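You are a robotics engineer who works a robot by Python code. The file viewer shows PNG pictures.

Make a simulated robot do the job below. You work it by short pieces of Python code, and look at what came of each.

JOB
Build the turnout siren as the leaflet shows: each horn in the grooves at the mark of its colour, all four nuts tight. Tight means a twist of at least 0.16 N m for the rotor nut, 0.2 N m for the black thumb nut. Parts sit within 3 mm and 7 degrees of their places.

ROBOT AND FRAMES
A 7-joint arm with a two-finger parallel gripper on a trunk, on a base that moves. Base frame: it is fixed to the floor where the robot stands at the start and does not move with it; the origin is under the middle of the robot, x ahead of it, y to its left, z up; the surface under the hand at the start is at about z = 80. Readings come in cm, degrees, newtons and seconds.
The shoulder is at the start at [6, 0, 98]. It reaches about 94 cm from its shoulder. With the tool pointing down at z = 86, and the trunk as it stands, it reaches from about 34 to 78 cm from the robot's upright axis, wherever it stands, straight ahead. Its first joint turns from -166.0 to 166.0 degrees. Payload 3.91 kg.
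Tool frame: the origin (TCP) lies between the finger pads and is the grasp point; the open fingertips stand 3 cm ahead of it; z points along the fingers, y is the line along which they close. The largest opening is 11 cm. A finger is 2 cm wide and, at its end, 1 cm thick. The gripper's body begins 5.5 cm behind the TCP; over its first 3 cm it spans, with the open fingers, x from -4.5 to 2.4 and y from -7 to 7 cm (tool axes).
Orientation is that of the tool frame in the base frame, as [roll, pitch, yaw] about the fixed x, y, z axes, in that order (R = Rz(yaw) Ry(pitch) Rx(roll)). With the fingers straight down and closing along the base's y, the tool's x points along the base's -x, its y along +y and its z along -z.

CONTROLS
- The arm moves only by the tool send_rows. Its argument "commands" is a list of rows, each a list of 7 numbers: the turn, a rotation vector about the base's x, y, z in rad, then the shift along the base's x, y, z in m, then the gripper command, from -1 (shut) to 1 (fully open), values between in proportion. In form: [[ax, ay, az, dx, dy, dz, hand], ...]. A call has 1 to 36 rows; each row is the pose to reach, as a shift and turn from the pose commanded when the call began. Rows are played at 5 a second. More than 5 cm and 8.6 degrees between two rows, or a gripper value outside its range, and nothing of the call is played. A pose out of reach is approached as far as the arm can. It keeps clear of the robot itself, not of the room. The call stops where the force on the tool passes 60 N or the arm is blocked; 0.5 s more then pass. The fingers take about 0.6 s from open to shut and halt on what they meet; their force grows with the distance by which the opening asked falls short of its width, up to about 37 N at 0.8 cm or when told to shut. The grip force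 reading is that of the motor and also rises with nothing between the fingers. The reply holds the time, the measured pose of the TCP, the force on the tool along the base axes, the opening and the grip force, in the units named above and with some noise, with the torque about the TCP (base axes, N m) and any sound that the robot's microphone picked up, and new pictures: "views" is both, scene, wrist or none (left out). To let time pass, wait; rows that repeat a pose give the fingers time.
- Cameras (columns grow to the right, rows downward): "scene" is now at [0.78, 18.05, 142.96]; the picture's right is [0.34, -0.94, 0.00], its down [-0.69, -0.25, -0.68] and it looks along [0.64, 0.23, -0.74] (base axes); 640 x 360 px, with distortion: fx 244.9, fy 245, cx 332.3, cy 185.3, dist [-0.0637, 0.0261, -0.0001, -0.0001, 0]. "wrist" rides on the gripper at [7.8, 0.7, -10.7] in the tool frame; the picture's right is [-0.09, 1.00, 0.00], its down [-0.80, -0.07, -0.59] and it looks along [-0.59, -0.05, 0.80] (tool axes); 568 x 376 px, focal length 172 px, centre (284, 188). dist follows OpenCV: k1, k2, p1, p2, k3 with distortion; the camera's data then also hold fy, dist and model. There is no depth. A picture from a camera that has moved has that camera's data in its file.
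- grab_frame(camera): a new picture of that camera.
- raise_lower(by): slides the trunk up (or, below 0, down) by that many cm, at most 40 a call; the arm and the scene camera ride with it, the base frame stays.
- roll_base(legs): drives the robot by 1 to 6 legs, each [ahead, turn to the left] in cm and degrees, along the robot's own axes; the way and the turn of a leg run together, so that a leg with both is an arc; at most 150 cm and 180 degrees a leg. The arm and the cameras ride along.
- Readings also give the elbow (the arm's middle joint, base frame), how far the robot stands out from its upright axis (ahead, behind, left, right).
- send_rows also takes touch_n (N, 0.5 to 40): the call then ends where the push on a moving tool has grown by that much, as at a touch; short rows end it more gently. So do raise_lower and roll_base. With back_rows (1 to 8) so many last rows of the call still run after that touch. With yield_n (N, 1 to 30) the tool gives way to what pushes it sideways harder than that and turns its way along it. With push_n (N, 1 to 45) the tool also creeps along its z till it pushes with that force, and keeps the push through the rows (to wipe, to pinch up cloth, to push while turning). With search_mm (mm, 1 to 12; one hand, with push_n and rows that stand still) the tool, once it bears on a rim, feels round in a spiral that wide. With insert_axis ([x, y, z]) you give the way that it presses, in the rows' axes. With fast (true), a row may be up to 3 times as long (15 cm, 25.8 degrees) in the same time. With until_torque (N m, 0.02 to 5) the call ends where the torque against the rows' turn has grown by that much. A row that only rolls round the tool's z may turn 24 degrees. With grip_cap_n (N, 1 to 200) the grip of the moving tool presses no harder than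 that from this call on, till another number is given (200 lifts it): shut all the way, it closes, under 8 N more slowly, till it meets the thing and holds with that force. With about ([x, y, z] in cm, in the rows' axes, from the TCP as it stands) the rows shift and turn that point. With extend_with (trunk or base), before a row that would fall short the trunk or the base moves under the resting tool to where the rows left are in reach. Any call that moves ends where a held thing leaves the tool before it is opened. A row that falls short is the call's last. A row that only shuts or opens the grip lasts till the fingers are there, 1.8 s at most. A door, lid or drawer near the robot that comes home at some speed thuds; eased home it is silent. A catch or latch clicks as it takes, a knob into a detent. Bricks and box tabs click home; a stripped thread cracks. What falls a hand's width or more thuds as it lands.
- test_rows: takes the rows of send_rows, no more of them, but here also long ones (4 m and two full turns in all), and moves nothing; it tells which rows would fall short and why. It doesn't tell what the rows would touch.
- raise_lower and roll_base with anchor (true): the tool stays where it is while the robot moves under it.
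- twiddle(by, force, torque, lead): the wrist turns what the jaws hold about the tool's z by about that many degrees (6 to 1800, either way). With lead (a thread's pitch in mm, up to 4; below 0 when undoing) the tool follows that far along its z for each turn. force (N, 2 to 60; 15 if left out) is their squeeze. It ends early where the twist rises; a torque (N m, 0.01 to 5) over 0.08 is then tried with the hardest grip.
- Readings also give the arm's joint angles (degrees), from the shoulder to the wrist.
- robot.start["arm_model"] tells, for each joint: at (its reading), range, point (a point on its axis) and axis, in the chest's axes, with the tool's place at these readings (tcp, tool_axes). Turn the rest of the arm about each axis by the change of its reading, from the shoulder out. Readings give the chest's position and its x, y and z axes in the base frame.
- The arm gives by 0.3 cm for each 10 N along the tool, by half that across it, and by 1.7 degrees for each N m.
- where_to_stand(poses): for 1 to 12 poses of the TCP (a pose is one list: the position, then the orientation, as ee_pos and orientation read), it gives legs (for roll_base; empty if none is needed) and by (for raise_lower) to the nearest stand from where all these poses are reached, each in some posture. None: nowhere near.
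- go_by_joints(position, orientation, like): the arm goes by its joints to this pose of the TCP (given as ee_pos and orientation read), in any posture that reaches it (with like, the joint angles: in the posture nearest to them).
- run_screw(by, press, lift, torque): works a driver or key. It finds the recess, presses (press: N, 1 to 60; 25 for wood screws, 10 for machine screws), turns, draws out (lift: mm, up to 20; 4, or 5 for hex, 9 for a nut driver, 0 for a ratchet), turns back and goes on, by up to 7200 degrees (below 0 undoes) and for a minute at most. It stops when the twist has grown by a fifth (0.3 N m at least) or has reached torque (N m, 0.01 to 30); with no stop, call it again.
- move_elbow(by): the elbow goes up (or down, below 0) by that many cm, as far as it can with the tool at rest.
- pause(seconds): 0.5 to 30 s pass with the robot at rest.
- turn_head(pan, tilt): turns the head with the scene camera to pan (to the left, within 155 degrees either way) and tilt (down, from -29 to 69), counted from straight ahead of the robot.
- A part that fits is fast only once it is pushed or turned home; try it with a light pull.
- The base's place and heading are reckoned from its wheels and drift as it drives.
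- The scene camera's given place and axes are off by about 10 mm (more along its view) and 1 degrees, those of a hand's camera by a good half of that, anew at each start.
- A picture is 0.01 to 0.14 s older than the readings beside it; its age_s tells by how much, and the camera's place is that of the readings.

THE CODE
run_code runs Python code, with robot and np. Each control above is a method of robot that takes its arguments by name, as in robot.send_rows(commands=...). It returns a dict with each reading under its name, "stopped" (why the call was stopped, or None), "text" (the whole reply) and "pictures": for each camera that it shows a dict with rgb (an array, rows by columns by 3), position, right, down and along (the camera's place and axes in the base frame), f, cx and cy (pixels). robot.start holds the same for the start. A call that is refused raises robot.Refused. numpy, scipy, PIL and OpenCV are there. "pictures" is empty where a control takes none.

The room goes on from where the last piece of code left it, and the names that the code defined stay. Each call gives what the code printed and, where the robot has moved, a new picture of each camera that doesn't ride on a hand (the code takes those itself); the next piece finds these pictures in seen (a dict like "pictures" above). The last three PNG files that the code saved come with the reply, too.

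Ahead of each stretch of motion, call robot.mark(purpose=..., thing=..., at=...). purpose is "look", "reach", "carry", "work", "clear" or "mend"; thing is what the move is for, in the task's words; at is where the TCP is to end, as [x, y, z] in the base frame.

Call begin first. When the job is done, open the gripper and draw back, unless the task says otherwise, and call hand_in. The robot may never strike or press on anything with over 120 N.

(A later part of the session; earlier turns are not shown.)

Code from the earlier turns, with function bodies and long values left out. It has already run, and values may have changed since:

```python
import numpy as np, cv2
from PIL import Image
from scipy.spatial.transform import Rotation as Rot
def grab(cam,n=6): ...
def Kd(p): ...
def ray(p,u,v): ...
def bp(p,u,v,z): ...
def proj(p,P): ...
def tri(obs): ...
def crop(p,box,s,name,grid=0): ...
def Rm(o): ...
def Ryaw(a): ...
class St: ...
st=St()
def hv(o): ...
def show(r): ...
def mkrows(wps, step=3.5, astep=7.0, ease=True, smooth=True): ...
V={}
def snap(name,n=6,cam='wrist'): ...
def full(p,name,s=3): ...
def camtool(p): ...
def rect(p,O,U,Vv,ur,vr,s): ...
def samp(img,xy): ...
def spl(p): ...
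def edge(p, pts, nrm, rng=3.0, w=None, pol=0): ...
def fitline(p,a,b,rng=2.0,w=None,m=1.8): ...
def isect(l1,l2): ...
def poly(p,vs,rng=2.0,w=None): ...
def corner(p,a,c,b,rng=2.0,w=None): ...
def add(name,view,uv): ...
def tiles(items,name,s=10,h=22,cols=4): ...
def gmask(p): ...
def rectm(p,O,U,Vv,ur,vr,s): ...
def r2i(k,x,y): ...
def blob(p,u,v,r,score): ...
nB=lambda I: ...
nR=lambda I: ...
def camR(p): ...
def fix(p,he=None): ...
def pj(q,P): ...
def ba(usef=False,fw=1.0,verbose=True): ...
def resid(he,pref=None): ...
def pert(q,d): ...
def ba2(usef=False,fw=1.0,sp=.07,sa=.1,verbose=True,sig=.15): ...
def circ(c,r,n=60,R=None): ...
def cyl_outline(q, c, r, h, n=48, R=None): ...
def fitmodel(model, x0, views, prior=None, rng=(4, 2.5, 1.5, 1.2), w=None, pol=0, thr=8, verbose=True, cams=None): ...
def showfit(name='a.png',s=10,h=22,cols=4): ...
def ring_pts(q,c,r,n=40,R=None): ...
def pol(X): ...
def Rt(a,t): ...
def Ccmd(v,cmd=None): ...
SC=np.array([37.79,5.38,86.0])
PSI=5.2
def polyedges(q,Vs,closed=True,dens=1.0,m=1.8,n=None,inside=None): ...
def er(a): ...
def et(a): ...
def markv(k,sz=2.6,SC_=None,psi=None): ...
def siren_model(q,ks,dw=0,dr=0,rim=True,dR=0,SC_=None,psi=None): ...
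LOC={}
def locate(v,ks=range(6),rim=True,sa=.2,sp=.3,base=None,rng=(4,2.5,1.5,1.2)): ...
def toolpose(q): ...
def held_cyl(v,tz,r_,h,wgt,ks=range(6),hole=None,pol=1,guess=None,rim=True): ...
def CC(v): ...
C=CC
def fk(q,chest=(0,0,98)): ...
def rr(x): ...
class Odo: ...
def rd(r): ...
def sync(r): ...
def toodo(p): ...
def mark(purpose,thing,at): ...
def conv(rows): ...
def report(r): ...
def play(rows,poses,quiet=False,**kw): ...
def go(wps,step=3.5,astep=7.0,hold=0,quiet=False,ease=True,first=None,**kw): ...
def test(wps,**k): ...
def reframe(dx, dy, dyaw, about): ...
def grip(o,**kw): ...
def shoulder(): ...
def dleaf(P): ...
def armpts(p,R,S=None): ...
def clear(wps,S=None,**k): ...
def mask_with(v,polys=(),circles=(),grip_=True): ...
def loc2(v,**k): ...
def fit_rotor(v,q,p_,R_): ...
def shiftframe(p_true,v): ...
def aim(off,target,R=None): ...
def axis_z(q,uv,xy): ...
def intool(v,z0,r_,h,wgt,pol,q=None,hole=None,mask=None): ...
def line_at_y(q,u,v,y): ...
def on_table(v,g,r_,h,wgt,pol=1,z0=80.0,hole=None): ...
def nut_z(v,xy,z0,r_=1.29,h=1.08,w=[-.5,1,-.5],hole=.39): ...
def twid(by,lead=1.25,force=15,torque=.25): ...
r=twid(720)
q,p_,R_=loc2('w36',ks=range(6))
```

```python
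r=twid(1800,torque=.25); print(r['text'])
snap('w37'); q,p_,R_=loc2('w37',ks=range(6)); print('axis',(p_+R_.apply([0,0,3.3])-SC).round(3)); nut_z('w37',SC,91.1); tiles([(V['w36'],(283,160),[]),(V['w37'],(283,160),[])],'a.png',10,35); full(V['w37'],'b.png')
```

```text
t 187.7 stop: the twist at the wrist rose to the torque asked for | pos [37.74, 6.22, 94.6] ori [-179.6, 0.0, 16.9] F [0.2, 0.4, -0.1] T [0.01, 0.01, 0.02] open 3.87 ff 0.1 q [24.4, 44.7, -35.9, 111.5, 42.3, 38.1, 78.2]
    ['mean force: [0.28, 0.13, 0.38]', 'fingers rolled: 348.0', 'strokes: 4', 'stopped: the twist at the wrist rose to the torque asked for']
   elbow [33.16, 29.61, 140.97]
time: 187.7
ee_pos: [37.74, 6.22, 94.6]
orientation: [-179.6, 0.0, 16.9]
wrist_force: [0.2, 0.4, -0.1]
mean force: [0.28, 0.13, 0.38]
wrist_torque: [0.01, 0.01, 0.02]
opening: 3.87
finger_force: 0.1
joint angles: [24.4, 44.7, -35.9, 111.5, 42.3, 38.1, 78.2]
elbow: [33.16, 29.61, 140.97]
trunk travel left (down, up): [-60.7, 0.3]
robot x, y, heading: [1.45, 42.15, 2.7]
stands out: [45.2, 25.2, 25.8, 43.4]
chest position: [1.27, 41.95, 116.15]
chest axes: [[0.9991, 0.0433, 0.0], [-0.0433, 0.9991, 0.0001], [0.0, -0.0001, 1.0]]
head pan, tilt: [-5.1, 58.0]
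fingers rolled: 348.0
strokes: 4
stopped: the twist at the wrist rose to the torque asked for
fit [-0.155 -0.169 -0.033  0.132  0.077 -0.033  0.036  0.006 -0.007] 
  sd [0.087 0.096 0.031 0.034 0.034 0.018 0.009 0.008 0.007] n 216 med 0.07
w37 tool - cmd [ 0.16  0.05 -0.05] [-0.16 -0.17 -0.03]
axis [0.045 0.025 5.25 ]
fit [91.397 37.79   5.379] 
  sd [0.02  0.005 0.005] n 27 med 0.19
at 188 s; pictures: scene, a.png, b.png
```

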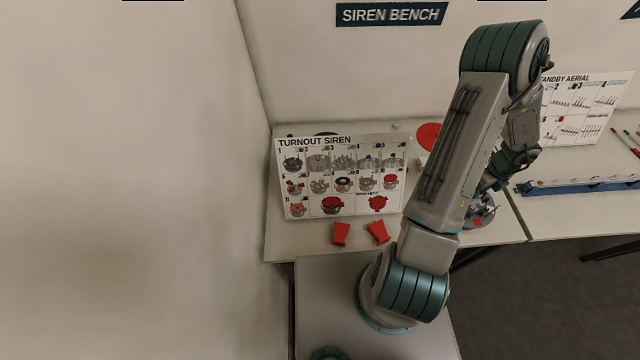

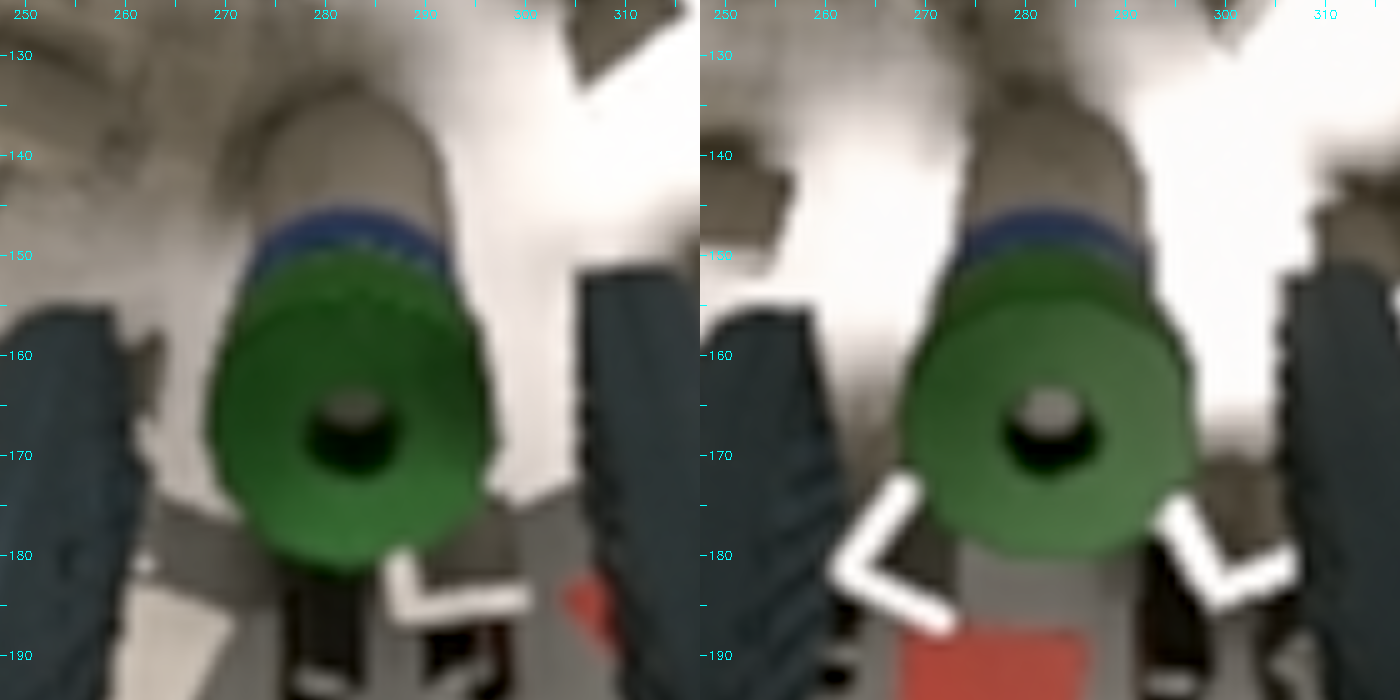

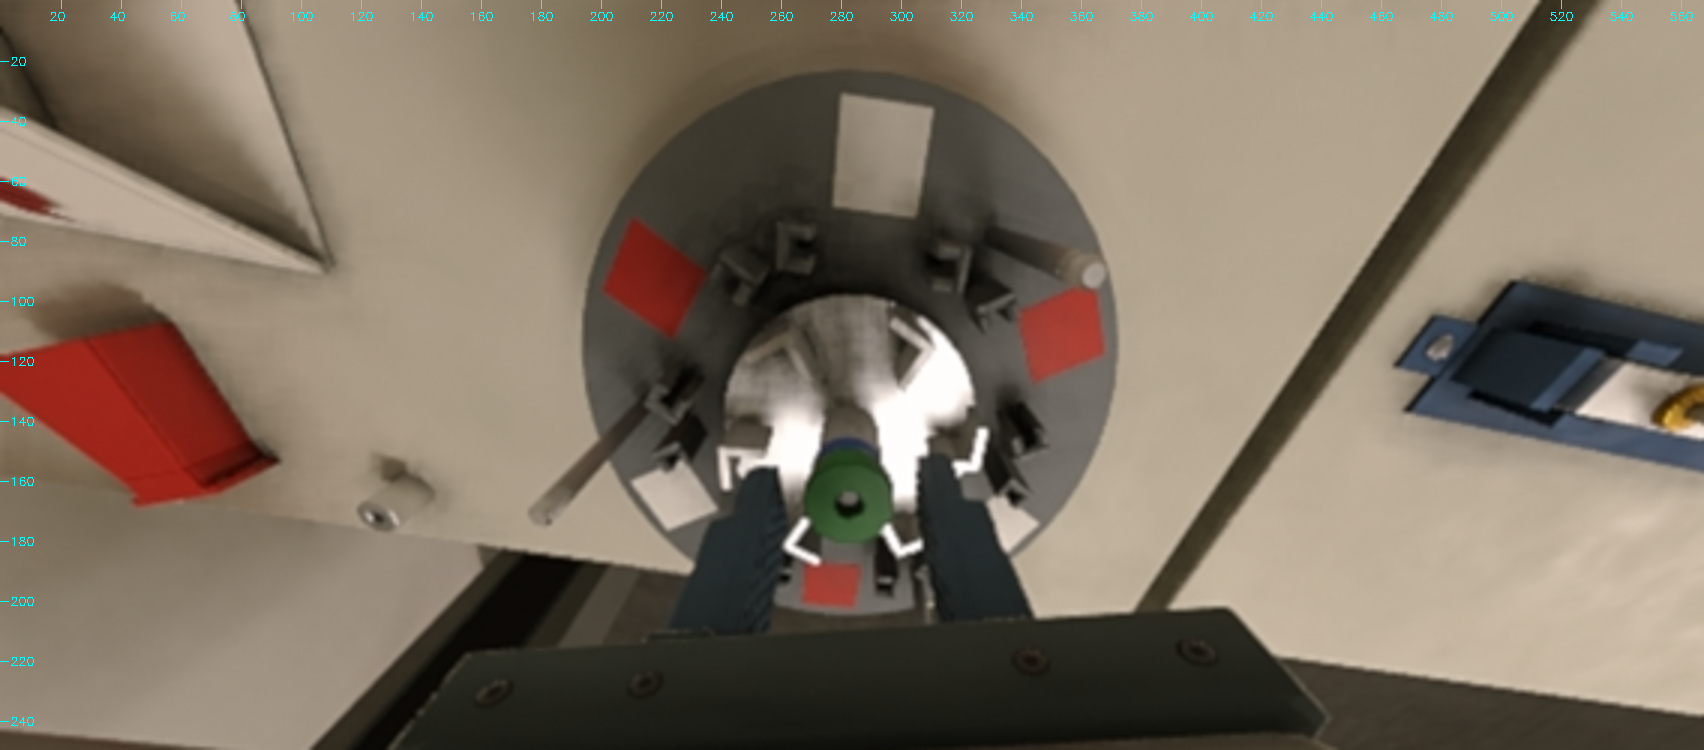

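```python
q=LOC['w37']; d=er(np.degrees(np.arctan2(*(q['position']-SC)[1::-1])))
print('blue foot',pj(q,np.r_[SC[:2],90.36]+1.17*d),'nut foot seated',pj(q,np.r_[SC[:2],91.2]+1.27*d),'at 91.6',pj(q,np.r_[SC[:2],91.6]+1.27*d))
def station(v,k,z,s=60,rr=(4.6,7.6),tr=(-3.6,3.6)):
    a=PSI+60*k; q=dict(LOC[v]); q['f32']=V[v]['f32']; q.pop('dist',None)
    im=rect(q,np.r_[SC[:2],z],et(a),er(a),tr,rr,s).astype(np.float32)
    return im
def grid(im,s,ur,vr,step=.5):
    im=np.ascontiguousarray(im)
    for t in np.arange(np.ceil(min(ur)/step)*step,max(ur),step):
        X=int(abs(t-ur[0])*s); cv2.line(im,(X,0),(X,6),(0,255,255),1)
        if abs(t-round(t))<.01: cv2.putText(im,'%d'%round(t),(X-5,18),0,.4,(0,255,255),1)
    for t in np.arange(np.ceil(min(vr)/step)*step,max(vr),step):
        Y=int(abs(t-vr[0])*s); cv2.line(im,(0,Y),(6,Y),(0,255,255),1)
        if abs(t-round(t))<.01: cv2.putText(im,'%d'%round(t),(8,Y+4),0,.4,(0,255,255),1)
    return im
sets=[('w13',2),('w13',3),('w13',1),('w13',4),('w24',2),('w24',3),('w24',1),('w28',3),('w28',4),('w37',0),('w37',5),('w37',1),('w35',0),('w35',5)]
rows=[]
for z in (88.0,88.4,88.8,89.2):
    ims=[station(v,k,z) for v,k in sets]; ims=[(i.mean(2)-i.mean(2)[:130].mean())/i.mean(2)[:130].std() for i in ims]
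    m=np.mean(ims,0); m=(m+m[:,::-1])/2
    print(z,np.abs(np.gradient(m[:130])).mean().round(4))
    a=np.clip((m+1.8)/3.2*255,0,255).astype(np.uint8); rows.append(grid(np.dstack([a]*3),60,(-3.6,3.6),(4.6,7.6)))
Image.fromarray(np.vstack([np.hstack(rows[:2]),np.hstack(rows[2:])])).resize((1728,720),Image.BICUBIC).save('a.png')
tiles([(V['w13'],(283,85),[]),(V['w13'],(212,135),[]),(V['w13'],(355,135),[]),(V['w37'],(255,87),[]),(V['w37'],(322,92),[]),(V['w24'],(277,85),[])],'b.png',9,30,3)
```

```text
blue foot [[282.82278653 145.71636059]] nut foot seated [[282.78572882 148.405823  ]] at 91.6 [[282.75966488 150.29741259]]
88.0 0.0196
88.4 0.0216
88.8 0.0247
89.2 0.019
at 188 s; pictures: a.png, b.png
```

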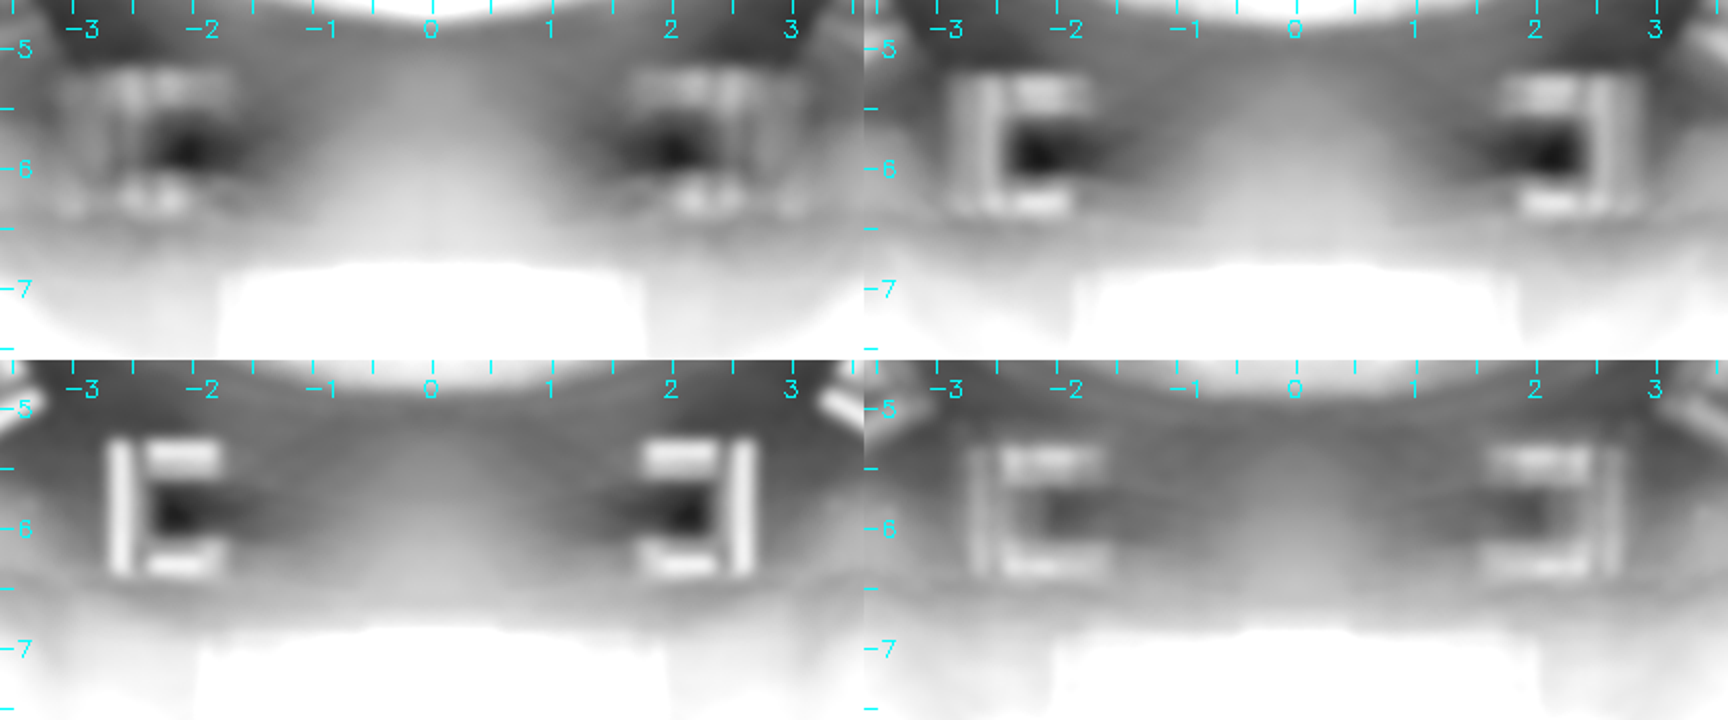

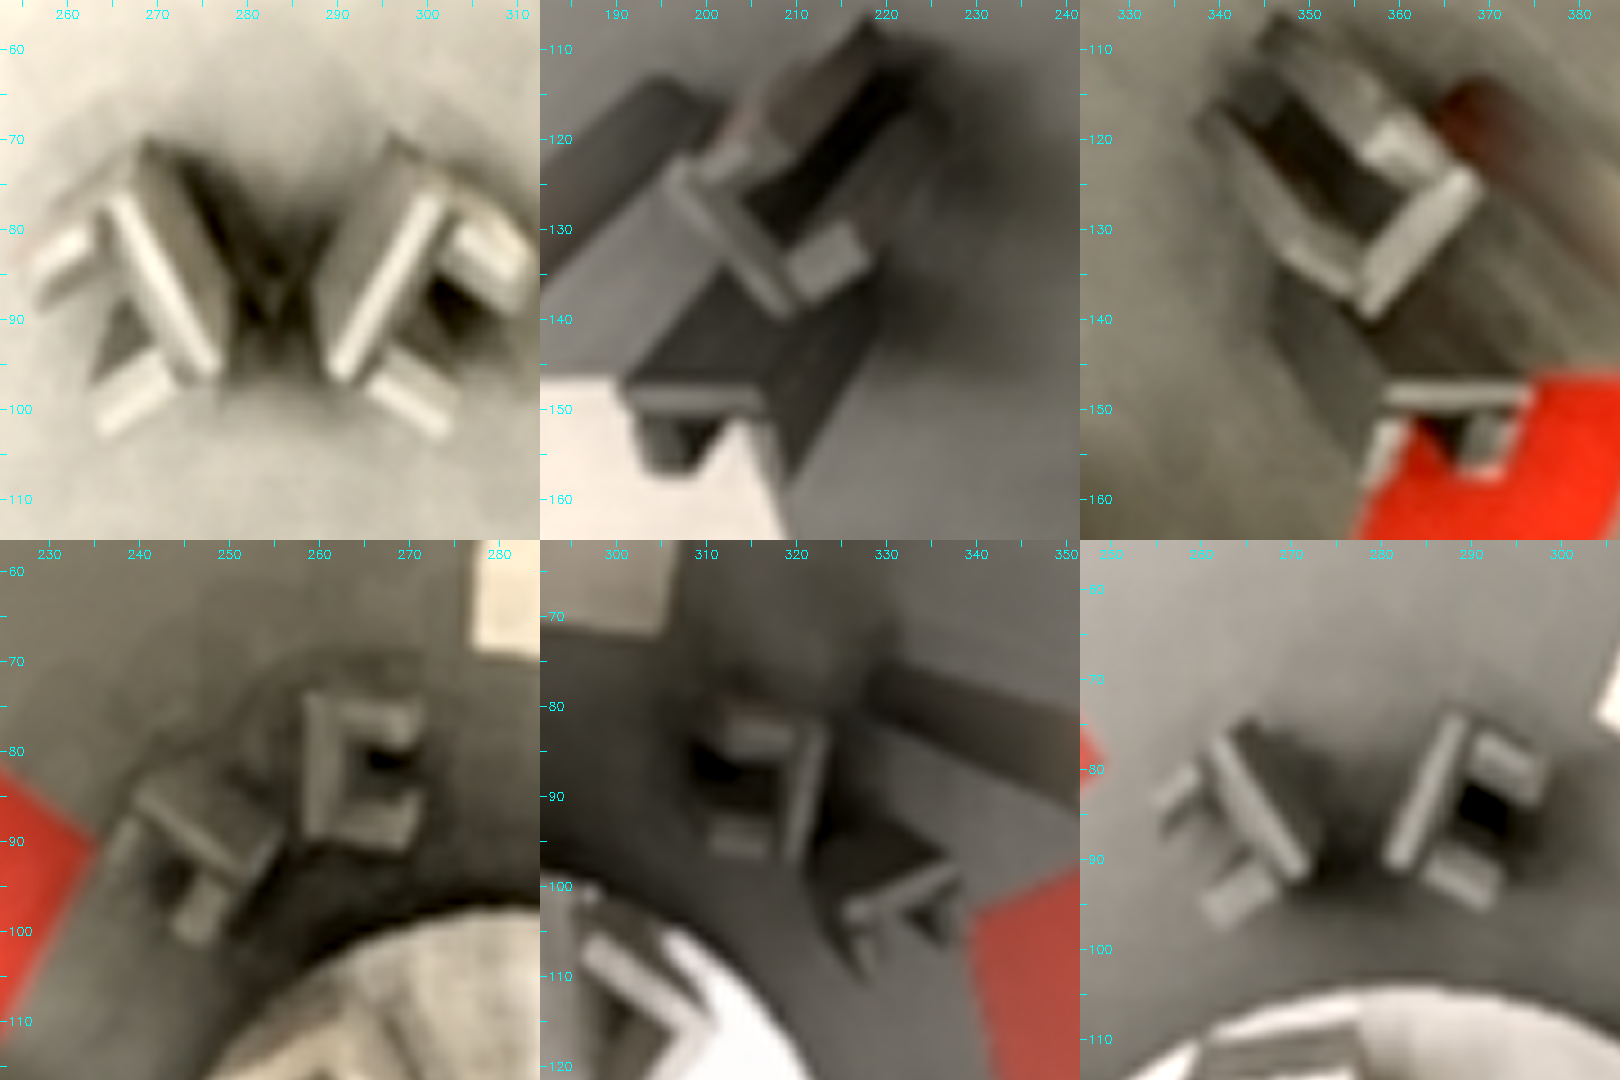

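```python
def horn_poly(g):
    wf,tf,wt,lt,L,wm=g[:6]
    return np.array([(0,wf),(tf,wf),(tf,wt),(lt,wt),(L,wm),(L,-wm),(lt,-wt),(tf,-wt),(tf,-wf),(0,-wf)])
def horn_samples(g):
    P=horn_poly(g); H=g[6]; S=[];D=[];K=[]
    for i in range(10):
        a,b=P[i],P[(i+1)%10]; n=[1,2,3,12,12,12,3,2,1,12][i]
        for t in (np.arange(n)+.5)/n*.84+.08 if n>2 else (np.arange(n)+.5)/n:
            for z,kind in((H,0),(0,1)): S.append(np.r_[a+(b-a)*t,z]); D.append(np.r_[b-a,0]); K.append(kind)
    for i in(0,1,4,5,8,9):
        for t in np.linspace(.15,.85,6): S.append(np.r_[P[i],H*t]); D.append([0,0,1.]); K.append(2)
    D=np.array(D,float); return np.array(S),D/np.linalg.norm(D,axis=1)[:,None],np.array(K)
def horn_mask(q,g,p,R,ss=4):
    P=horn_poly(g); m=np.zeros((376*ss,568*ss),np.uint8)
    A=pj(q,p+R.apply(np.c_[P,np.zeros(10)]));B=pj(q,p+R.apply(np.c_[P,np.full(10,g[6])]))
    f=lambda X:np.round((X+.5)*ss-.5).astype(np.int32)
    top=np.zeros_like(m); cv2.fillPoly(top,[f(B)],1); cv2.fillPoly(m,[f(A)],1); m|=top
    for i in range(10): cv2.fillPoly(m,[f(np.array([A[i],A[(i+1)%10],B[(i+1)%10],B[i]]))],1)
    return m,top
def horn_edges(q,g,p,R,sel=None,mode='sil'):
    S,D,K=horn_samples(g); X=p+R.apply(S); a=pj(q,X); d=pj(q,X+.01*R.apply(D))-a; d/=np.linalg.norm(d,axis=1)[:,None]+1e-12; N=np.c_[d[:,1],-d[:,0]]
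    if sel is None:
        m,top=horn_mask(q,g,p,R); m=m if mode=='sil' else top
        at=lambda Y:m[np.clip(np.round((Y[:,1]+.5)*4-.5).astype(int),0,376*4-1),np.clip(np.round((Y[:,0]+.5)*4-.5).astype(int),0,568*4-1)]
        po,ne=at(a+.7*N)|at(a+1.5*N),at(a-.7*N)|at(a-1.5*N); keep=(po!=ne)&((K==0)|(mode=='sil')); return keep,np.where(po>0,-1,1)[keep]
    return a[sel[0]],N[sel[0]]*sel[1][:,None]
Rz=lambda a:Rot.from_euler('z',a,degrees=True)
RED=([1,-.5,-.5],-1); WHT=([1/3]*3,-1)
def fit_horn(views,x0,g0,col,gp=None,mode='sil',rngs=((6,4),(3,2),(1.5,1.2)),z0=80.0,cams=None,thr=6,verbose=True):
    cams=cams or {v:C(v) for v in views}; x=np.r_[x0,g0]; gp=[1e-3]*7 if gp is None else gp
    for i,rg in enumerate(rngs):
        sel={v:horn_edges(cams[v],x[3:],np.r_[x[:2],z0],Rz(x[2]),mode=mode) for v in views}
        x=fitmodel(lambda x,q,v:[horn_edges(q,x[3:],np.r_[x[:2],z0],Rz(x[2]),sel[v])+col],x,views,prior=[2,2,20]+list(gp),rng=rg,cams=cams,thr=thr,verbose=verbose and i==len(rngs)-1)
    return x
def guess(v,fl,mo,z=83.3):
    q=C(v); a=np.mean([bp(q,*u,z) for u in fl],0); b=np.mean([bp(q,*u,z) for u in mo],0); d=b-a
    print(v,a.round(2),np.linalg.norm(d).round(2),[np.linalg.norm(bp(q,*u[0],z)-bp(q,*u[1],z)).round(2) for u in(fl,mo)]); return np.r_[a[:2],np.degrees(np.arctan2(d[1],d[0]))]
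for v in V:
    if 'mask' in V[v]: V[v]['mask']=None
gA=guess('w16',[(275.5,21),(301,22)],[(272.5,68),(301.5,68.7)]); gB=guess('w16',[(199,54),(216,37.5)],[(223,90),(245.3,72.3)])
gC=guess('w17',[(97,112),(118,112.5)],[(73.5,74),(101,75)])
gWA=guess('w25',[(86.5,13.5),(148,114)],[(-8,16),(71,115.5)]); gWB=guess('w18',[(156.5,128.5),(201,155)],[(140,160),(182.5,183.5)]); gWC=guess('w17',[(411,86),(434,64)],[(422.5,101.5),(447,79.5)])
print(gA,gB,gC,gWA,gWB,gWC)
GR=[2.25,.3,1.65,1.4,7.0,2.5,3.3]
xB=fit_horn(['w1','w2','w3','w16','w37'],gB,GR,RED,gp=[.3]*7); showfit('a.png',4,65,3)
xA=fit_horn(['w1','w3','w4','w5','w16'],gA,xB[3:],RED,gp=[.3]*7); showfit('b.png',4,65,3)
```

```text
w16 [26.26 52.17 83.3 ] 6.84 [np.float64(4.53), np.float64(5.83)]
w16 [26.28 36.56 83.3 ] 6.99 [np.float64(4.53), np.float64(6.06)]
w17 [59.25  3.9  83.3 ] 6.97 [np.float64(4.55), np.float64(5.27)]
w25 [55.56 15.05 83.3 ] 4.79 [np.float64(4.71), np.float64(4.7)]
w18 [70.07 22.76 83.3 ] 5.02 [np.float64(4.68), np.float64(4.9)]
w17 [67.05 70.06 83.3 ] 4.68 [np.float64(4.61), np.float64(5.01)]
[ 26.26112409  52.16964261 -13.63746337] [26.27526412 36.56429853 22.83133408] [ 59.24600234   3.9003186  165.31253469] [55.56257106 15.04734758 -3.6161756 ] [ 70.07358855  22.76011887 -55.26585267] [67.04790901 70.05564001 42.19887944]
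fit [26.223 36.482 20.454  2.27   0.32   1.713  1.229  6.914  2.951  3.32 ] 
  sd [0.011 0.015 0.168 0.024 0.033 0.026 0.148 0.014 0.019 0.014] n 283 med 0.2
fit [ 26.167  51.902 -13.594   2.157   0.424   1.489   1.433   6.845   2.727   3.596] 
  sd [0.007 0.012 0.155 0.014 0.014 0.016 0.097 0.014 0.015 0.022] n 236 med 0.19
at 188 s; pictures: a.png, b.png
```

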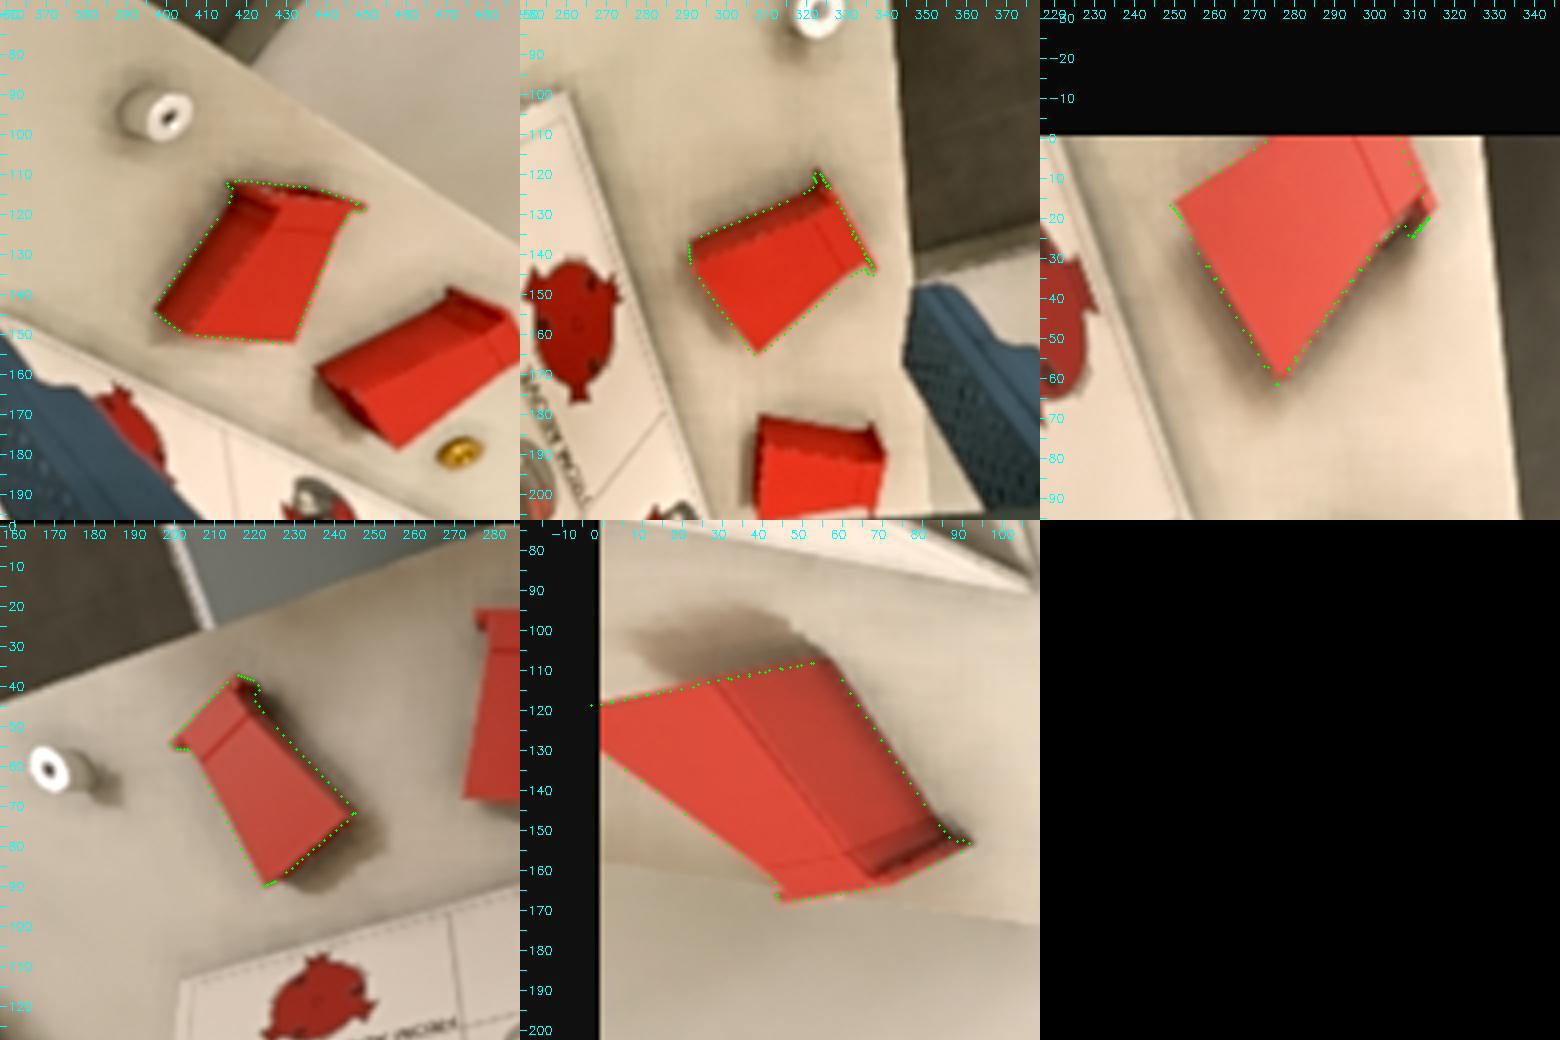

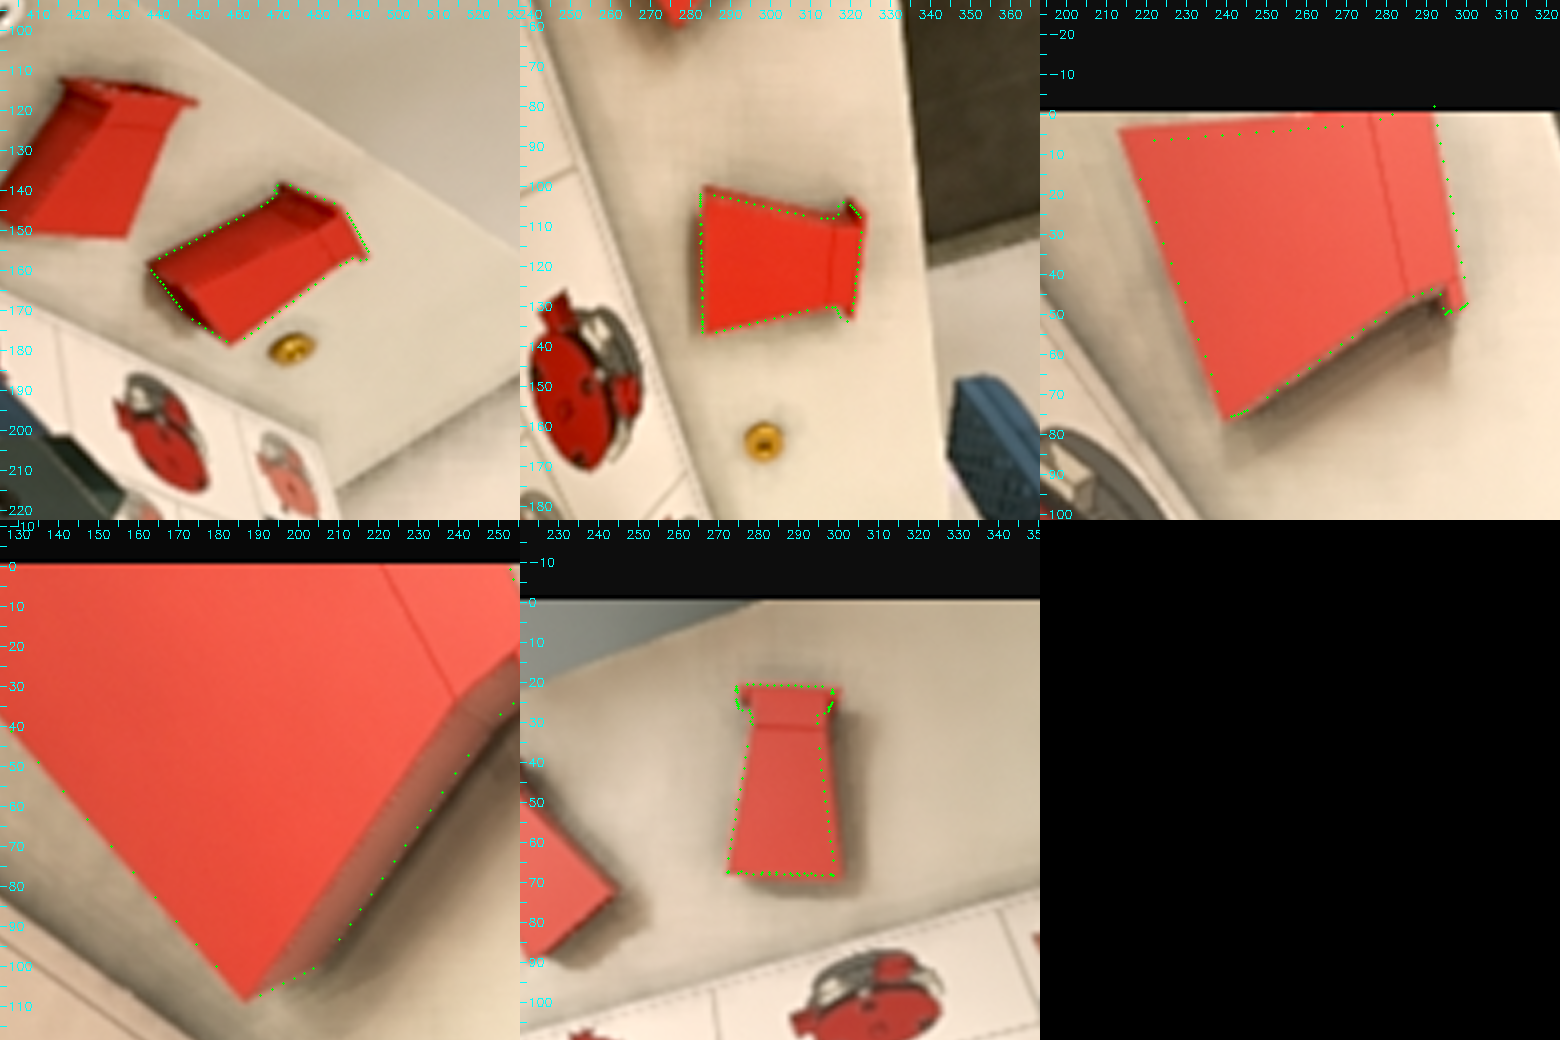

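```python
GR=[2.27,.32,1.71,1.4,6.95,2.95,3.3]
xC=fit_horn(['w0','w1','w15','w17'],gC,GR,RED); showfit('b.png',4,50,4)
def unwrap(a,ref): return a+360*round((ref-a)/360)
def curyaw(): return np.degrees(np.arctan2(*(-st.R.apply([1,0,0]))[1::-1]))
# book-keeping from the located pose
p_,R_=toolpose(LOC['w37']); st.p=p_.copy(); st.R=Ryaw(curyaw()); print(st.p,curyaw())
SG=2.9
G=np.r_[xC[:2],0]+SG*er(xC[2])+[0,0,84.4]
mark('clear','green rotor nut',st.p+[0,0,4.5])
wp=[(st.p+[0,0,4.5],None,4.5),([49,5,98.5],Ryaw(-178),6),(G+[0,0,4.2],Ryaw(xC[2]),6.5)]
test(wp)
mark('reach','red horn',G)
r=go(wp,step=3); print(r['elbow'])
snap('w38'); full(V['w38'],'a.png')
```

```text
fit [ 59.237   3.746 165.74    2.27    0.32    1.71    1.4     6.95    2.95    3.3  ] 
  sd [0.014 0.024 0.281 0.001 0.001 0.001 0.001 0.001 0.001 0.001] n 184 med 0.17
[37.83167538  5.39140653 94.5496936 ] -163.5
10 every row is in reach
t 190.7 stop: None | pos [56.42, 5.36, 88.65] ori [-179.6, -0.1, -13.8] F [-0.2, 0.1, 0.2] T [-0.02, -0.01, 0.01] open 6.46 ff 0.0 q [16.7, 67.4, -40.1, 76.9, 48.4, 53.3, 127.7]
    ["joints allow a turn about the tool's z of: [50.0, -360.0]"]
    cmd [56.43  4.46 88.6 ] err [-0.09 -0.11  0.05] [ 0.36 -0.2   0.06] chest [1.28, 41.95, 116.15]
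[41.4, 31.12, 127.97]
at 191 s; pictures: scene, b.png, a.png
```

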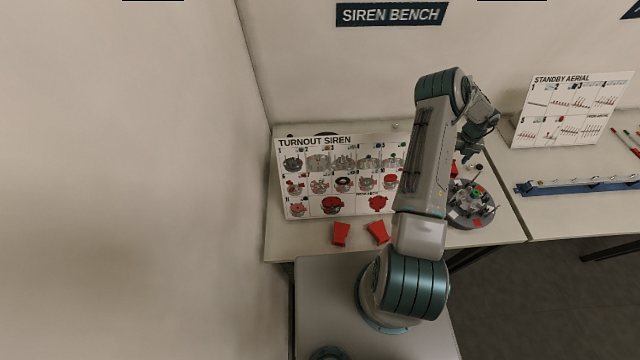

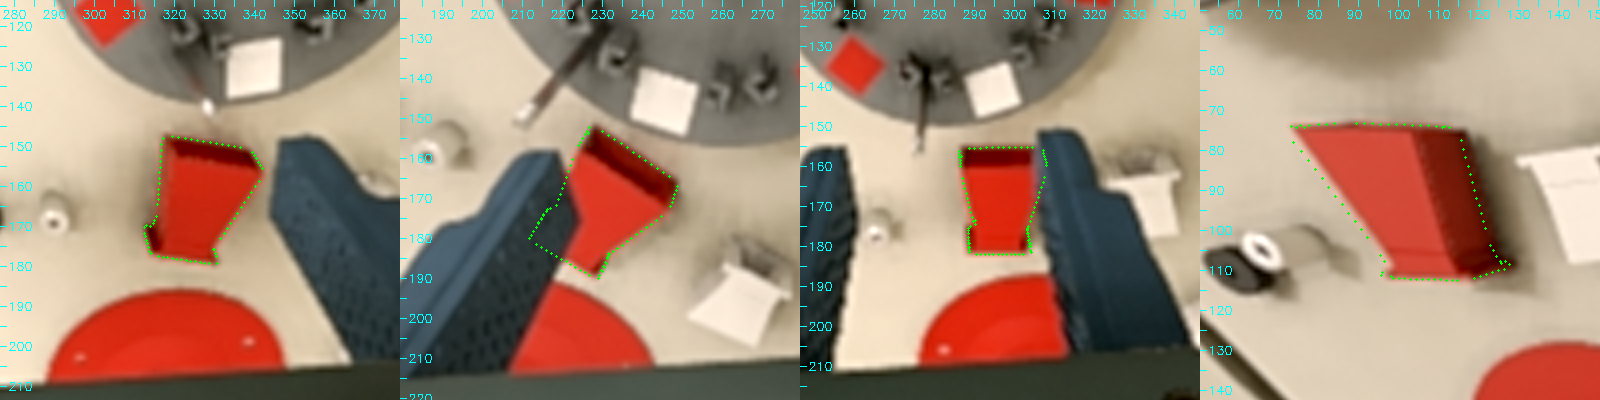

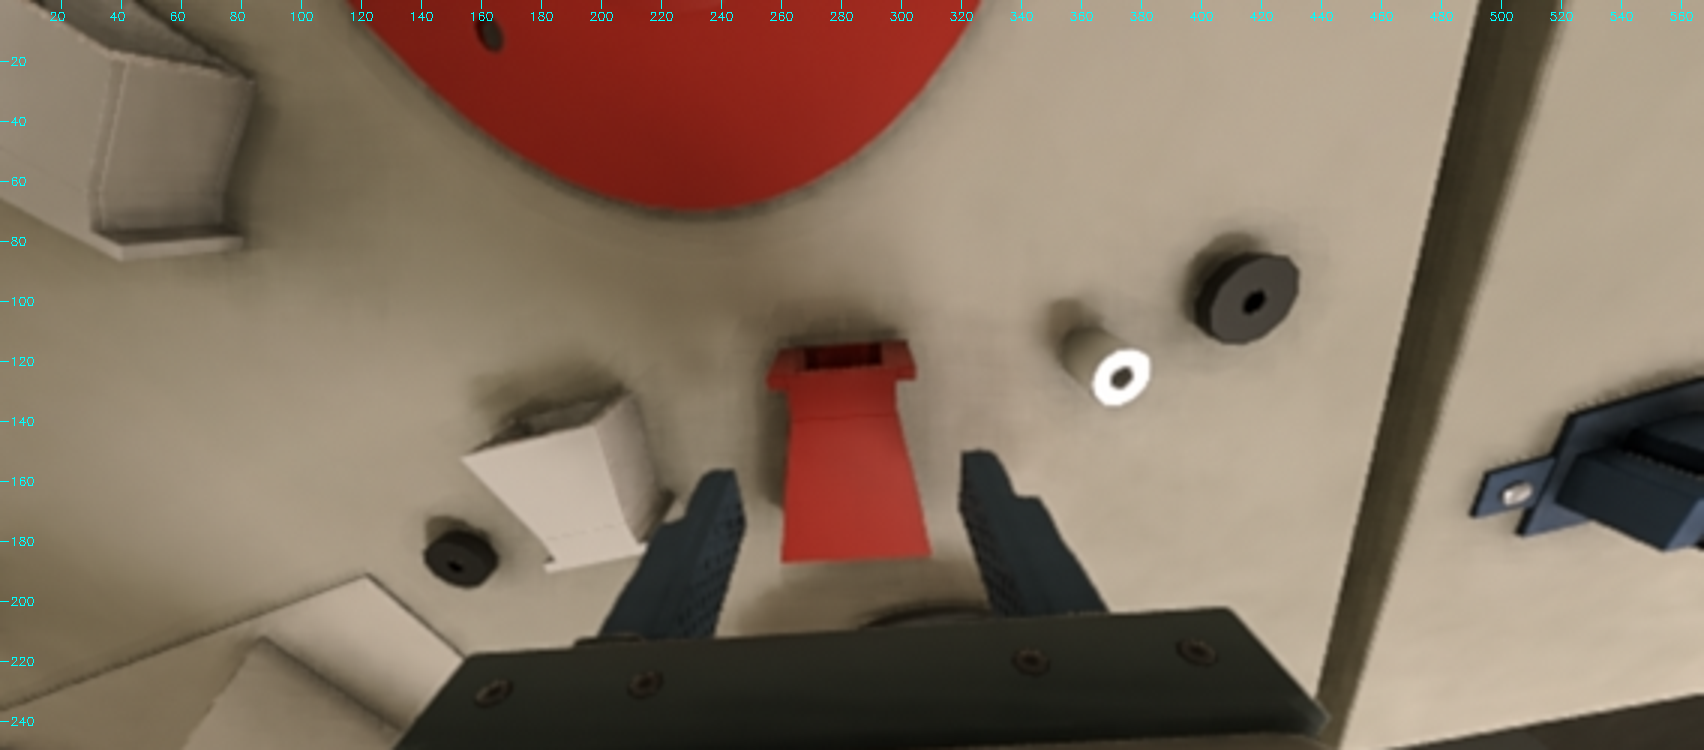

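```python
xC=fit_horn(['w38'],xC[:3],GR,RED,gp=[.1,.1,.1,.2,.2,.1,.05]); showfit('a.png',9,48)
GR=xC[3:].copy()
G=np.r_[xC[:2],0]+SG*er(xC[2])+[0,0,84.4]
r=go([(G+[0,0,2.4],Ryaw(xC[2]),6.0),(G,)],step=1.0,touch_n=6)
r=grip(0,grip_cap_n=25)
snap('w39'); tiles([(V['w39'],(283,170),[])],'b.png',8,55)
```

```text
fit [ 59.163   3.795 165.181   2.281   0.392   1.698   1.224   7.084   2.932   3.325] 
  sd [0.017 0.011 0.132 0.014 0.029 0.014 0.089 0.039 0.016 0.048] n 91 med 0.12
t 192.9 stop: None | pos [56.23, 5.46, 84.45] ori [-179.6, 0.1, -14.2] F [0.0, 0.1, 0.0] T [-0.02, -0.01, -0.01] open 5.98 ff 0.0 q [17.7, 71.3, -38.1, 75.6, 50.0, 50.4, 127.6]
    ["joints allow a turn about the tool's z of: [50.0, -360.0]"]
    cmd [56.36  4.54 84.4 ] err [-0.21 -0.09  0.05] [ 0.41 -0.    0.22] chest [1.28, 41.94, 116.15]
t 194.2 stop: None | pos [56.3, 5.47, 84.45] ori [-179.6, 0.1, -14.2] F [-0.3, 1.5, 0.3] T [0.01, 0.05, -0.01] open 4.46 ff 21.6 q [17.8, 71.2, -38.1, 75.7, 50.0, 50.3, 127.4]
    ['mean force: [-0.02, 0.16, -0.08]', "joints allow a turn about the tool's z of: [50.0, -360.0]"]
    cmd [56.36  4.54 84.4 ] err [-0.14 -0.08  0.05] [ 0.41 -0.    0.22] chest [1.27, 41.94, 116.15]
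at 194 s; pictures: scene, a.png, b.png
```

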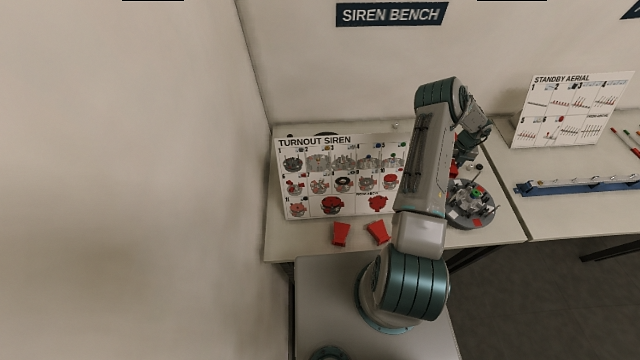

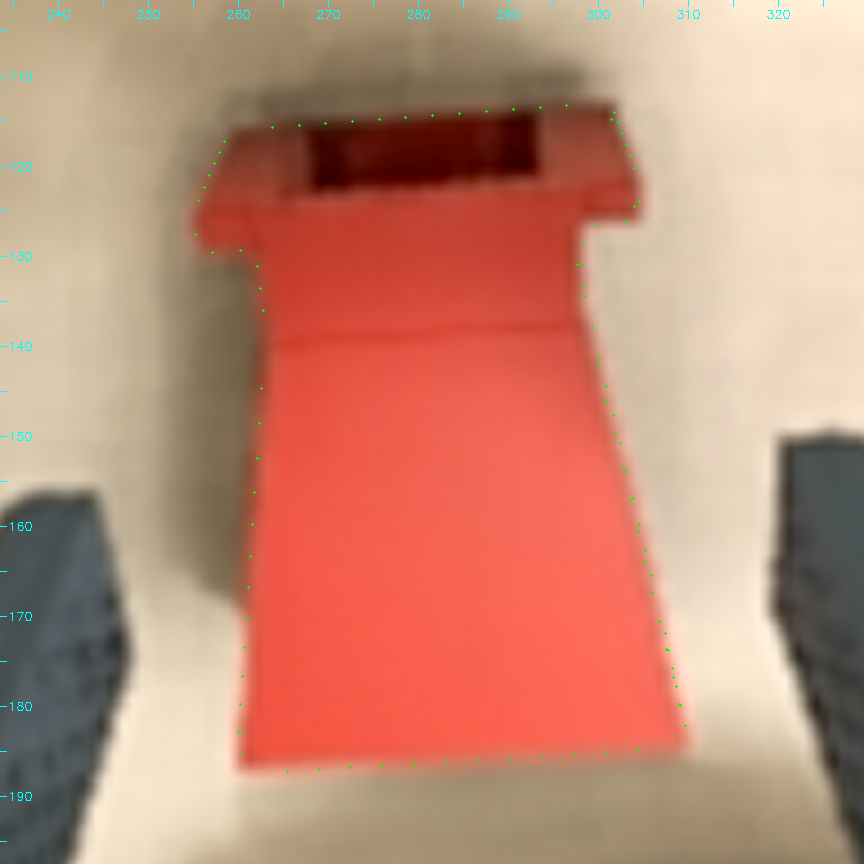

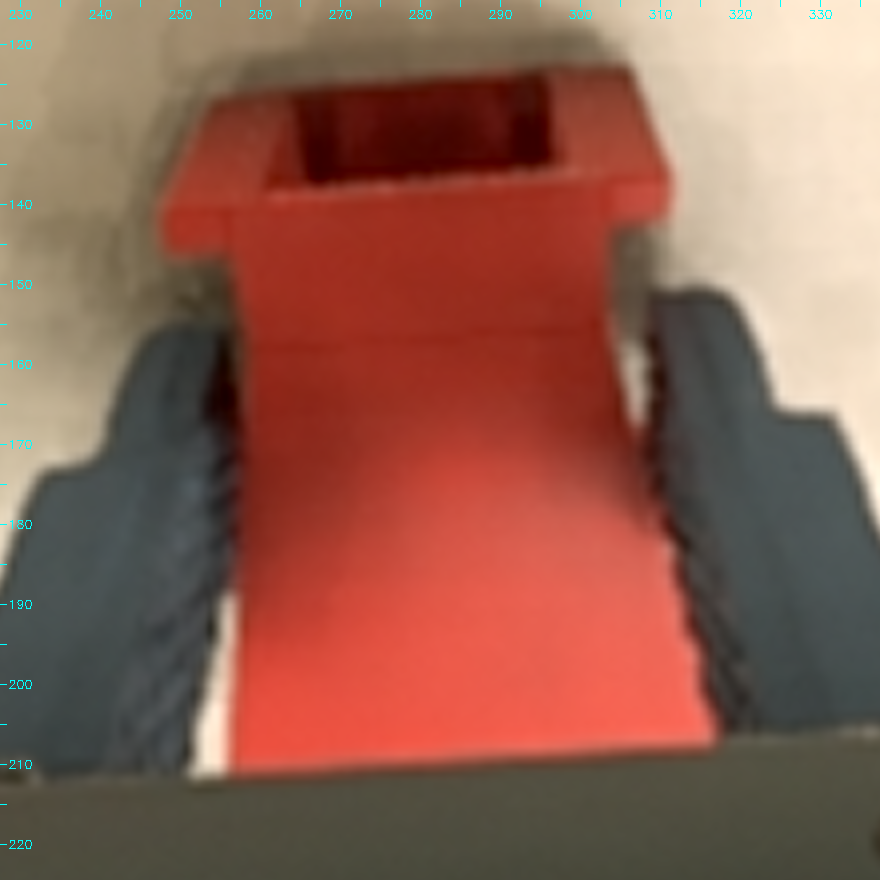

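```python
RIN=5.835-0.175
def horn_in_tool(v,g,col,z0,x0,q=None,mode='sil',rngs=((4,2.5),(1.5,1.2)),show_=None):
    q=q or Ccmd(v); p_,R_=toolpose(q)
    m=np.zeros((376,568),np.uint8); m[203:]=1
    if col is not RED:
        m[150:,:]=1
    V[v]['mask']=m
    x=fit_horn([v],x0,g,col,z0=z0,cams={v:q},mode=mode,rngs=rngs,verbose=False); V[v]['mask']=None
    o=R_.inv().apply(np.r_[x[:2],z0]-p_); dy=(x[2]-np.degrees(np.arctan2(*(-R_.apply([1,0,0]))[1::-1]))+180)%360-180
    print('horn',x[:3].round(3),'in tool',o.round(3),'yaw',round(dy,2)); return x[:3],o,dy
_,oh,dyh=horn_in_tool('w39',GR,RED,80.0,xC[:3]); showfit('b.png',8,55)
def horn_target(k,z,oh,dyh):
    a=PSI+60*k; R=Ryaw(a-dyh); return np.r_[(SC+RIN*er(a))[:2],z]-R.apply(oh),R
P,R=horn_target(3,89.7,oh,dyh)
mark('carry','red horn',P-[0,0,3.7])
wp=[(st.p+[0,0,5],),([53.5,4.7,99],Ryaw(170)),([47,5,101],Ryaw(175)),(P+[1.5,0,6.5],R),(P+[0,0,4],),(P,)]
test(wp); r=go(wp,step=3.3); print(r['elbow'])
snap('w40'); full(V['w40'],'a.png')
```

```text
horn [ 59.252   3.767 165.504] in tool [2.993 0.004 4.4  ] yaw 0.32
14 every row is in reach
t 197.7 stop: None | pos [29.11, 5.49, 94.22] ori [-179.7, 0.0, 5.3] F [0.2, 0.5, 0.5] T [0.04, 0.0, -0.01] open 4.46 ff 21.2 q [31.7, 41.9, -37.0, 120.3, 46.9, 33.6, 74.3]
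    ["joints allow a turn about the tool's z of: [110.0, -340.0]"]
    cmd [29.17  4.62 94.1 ] err [-0.14  0.05  0.12] [0.3  0.03 0.02] chest [1.37, 42.05, 116.39]
[30.25, 26.68, 142.39]
at 198 s; pictures: scene, b.png, a.png
```

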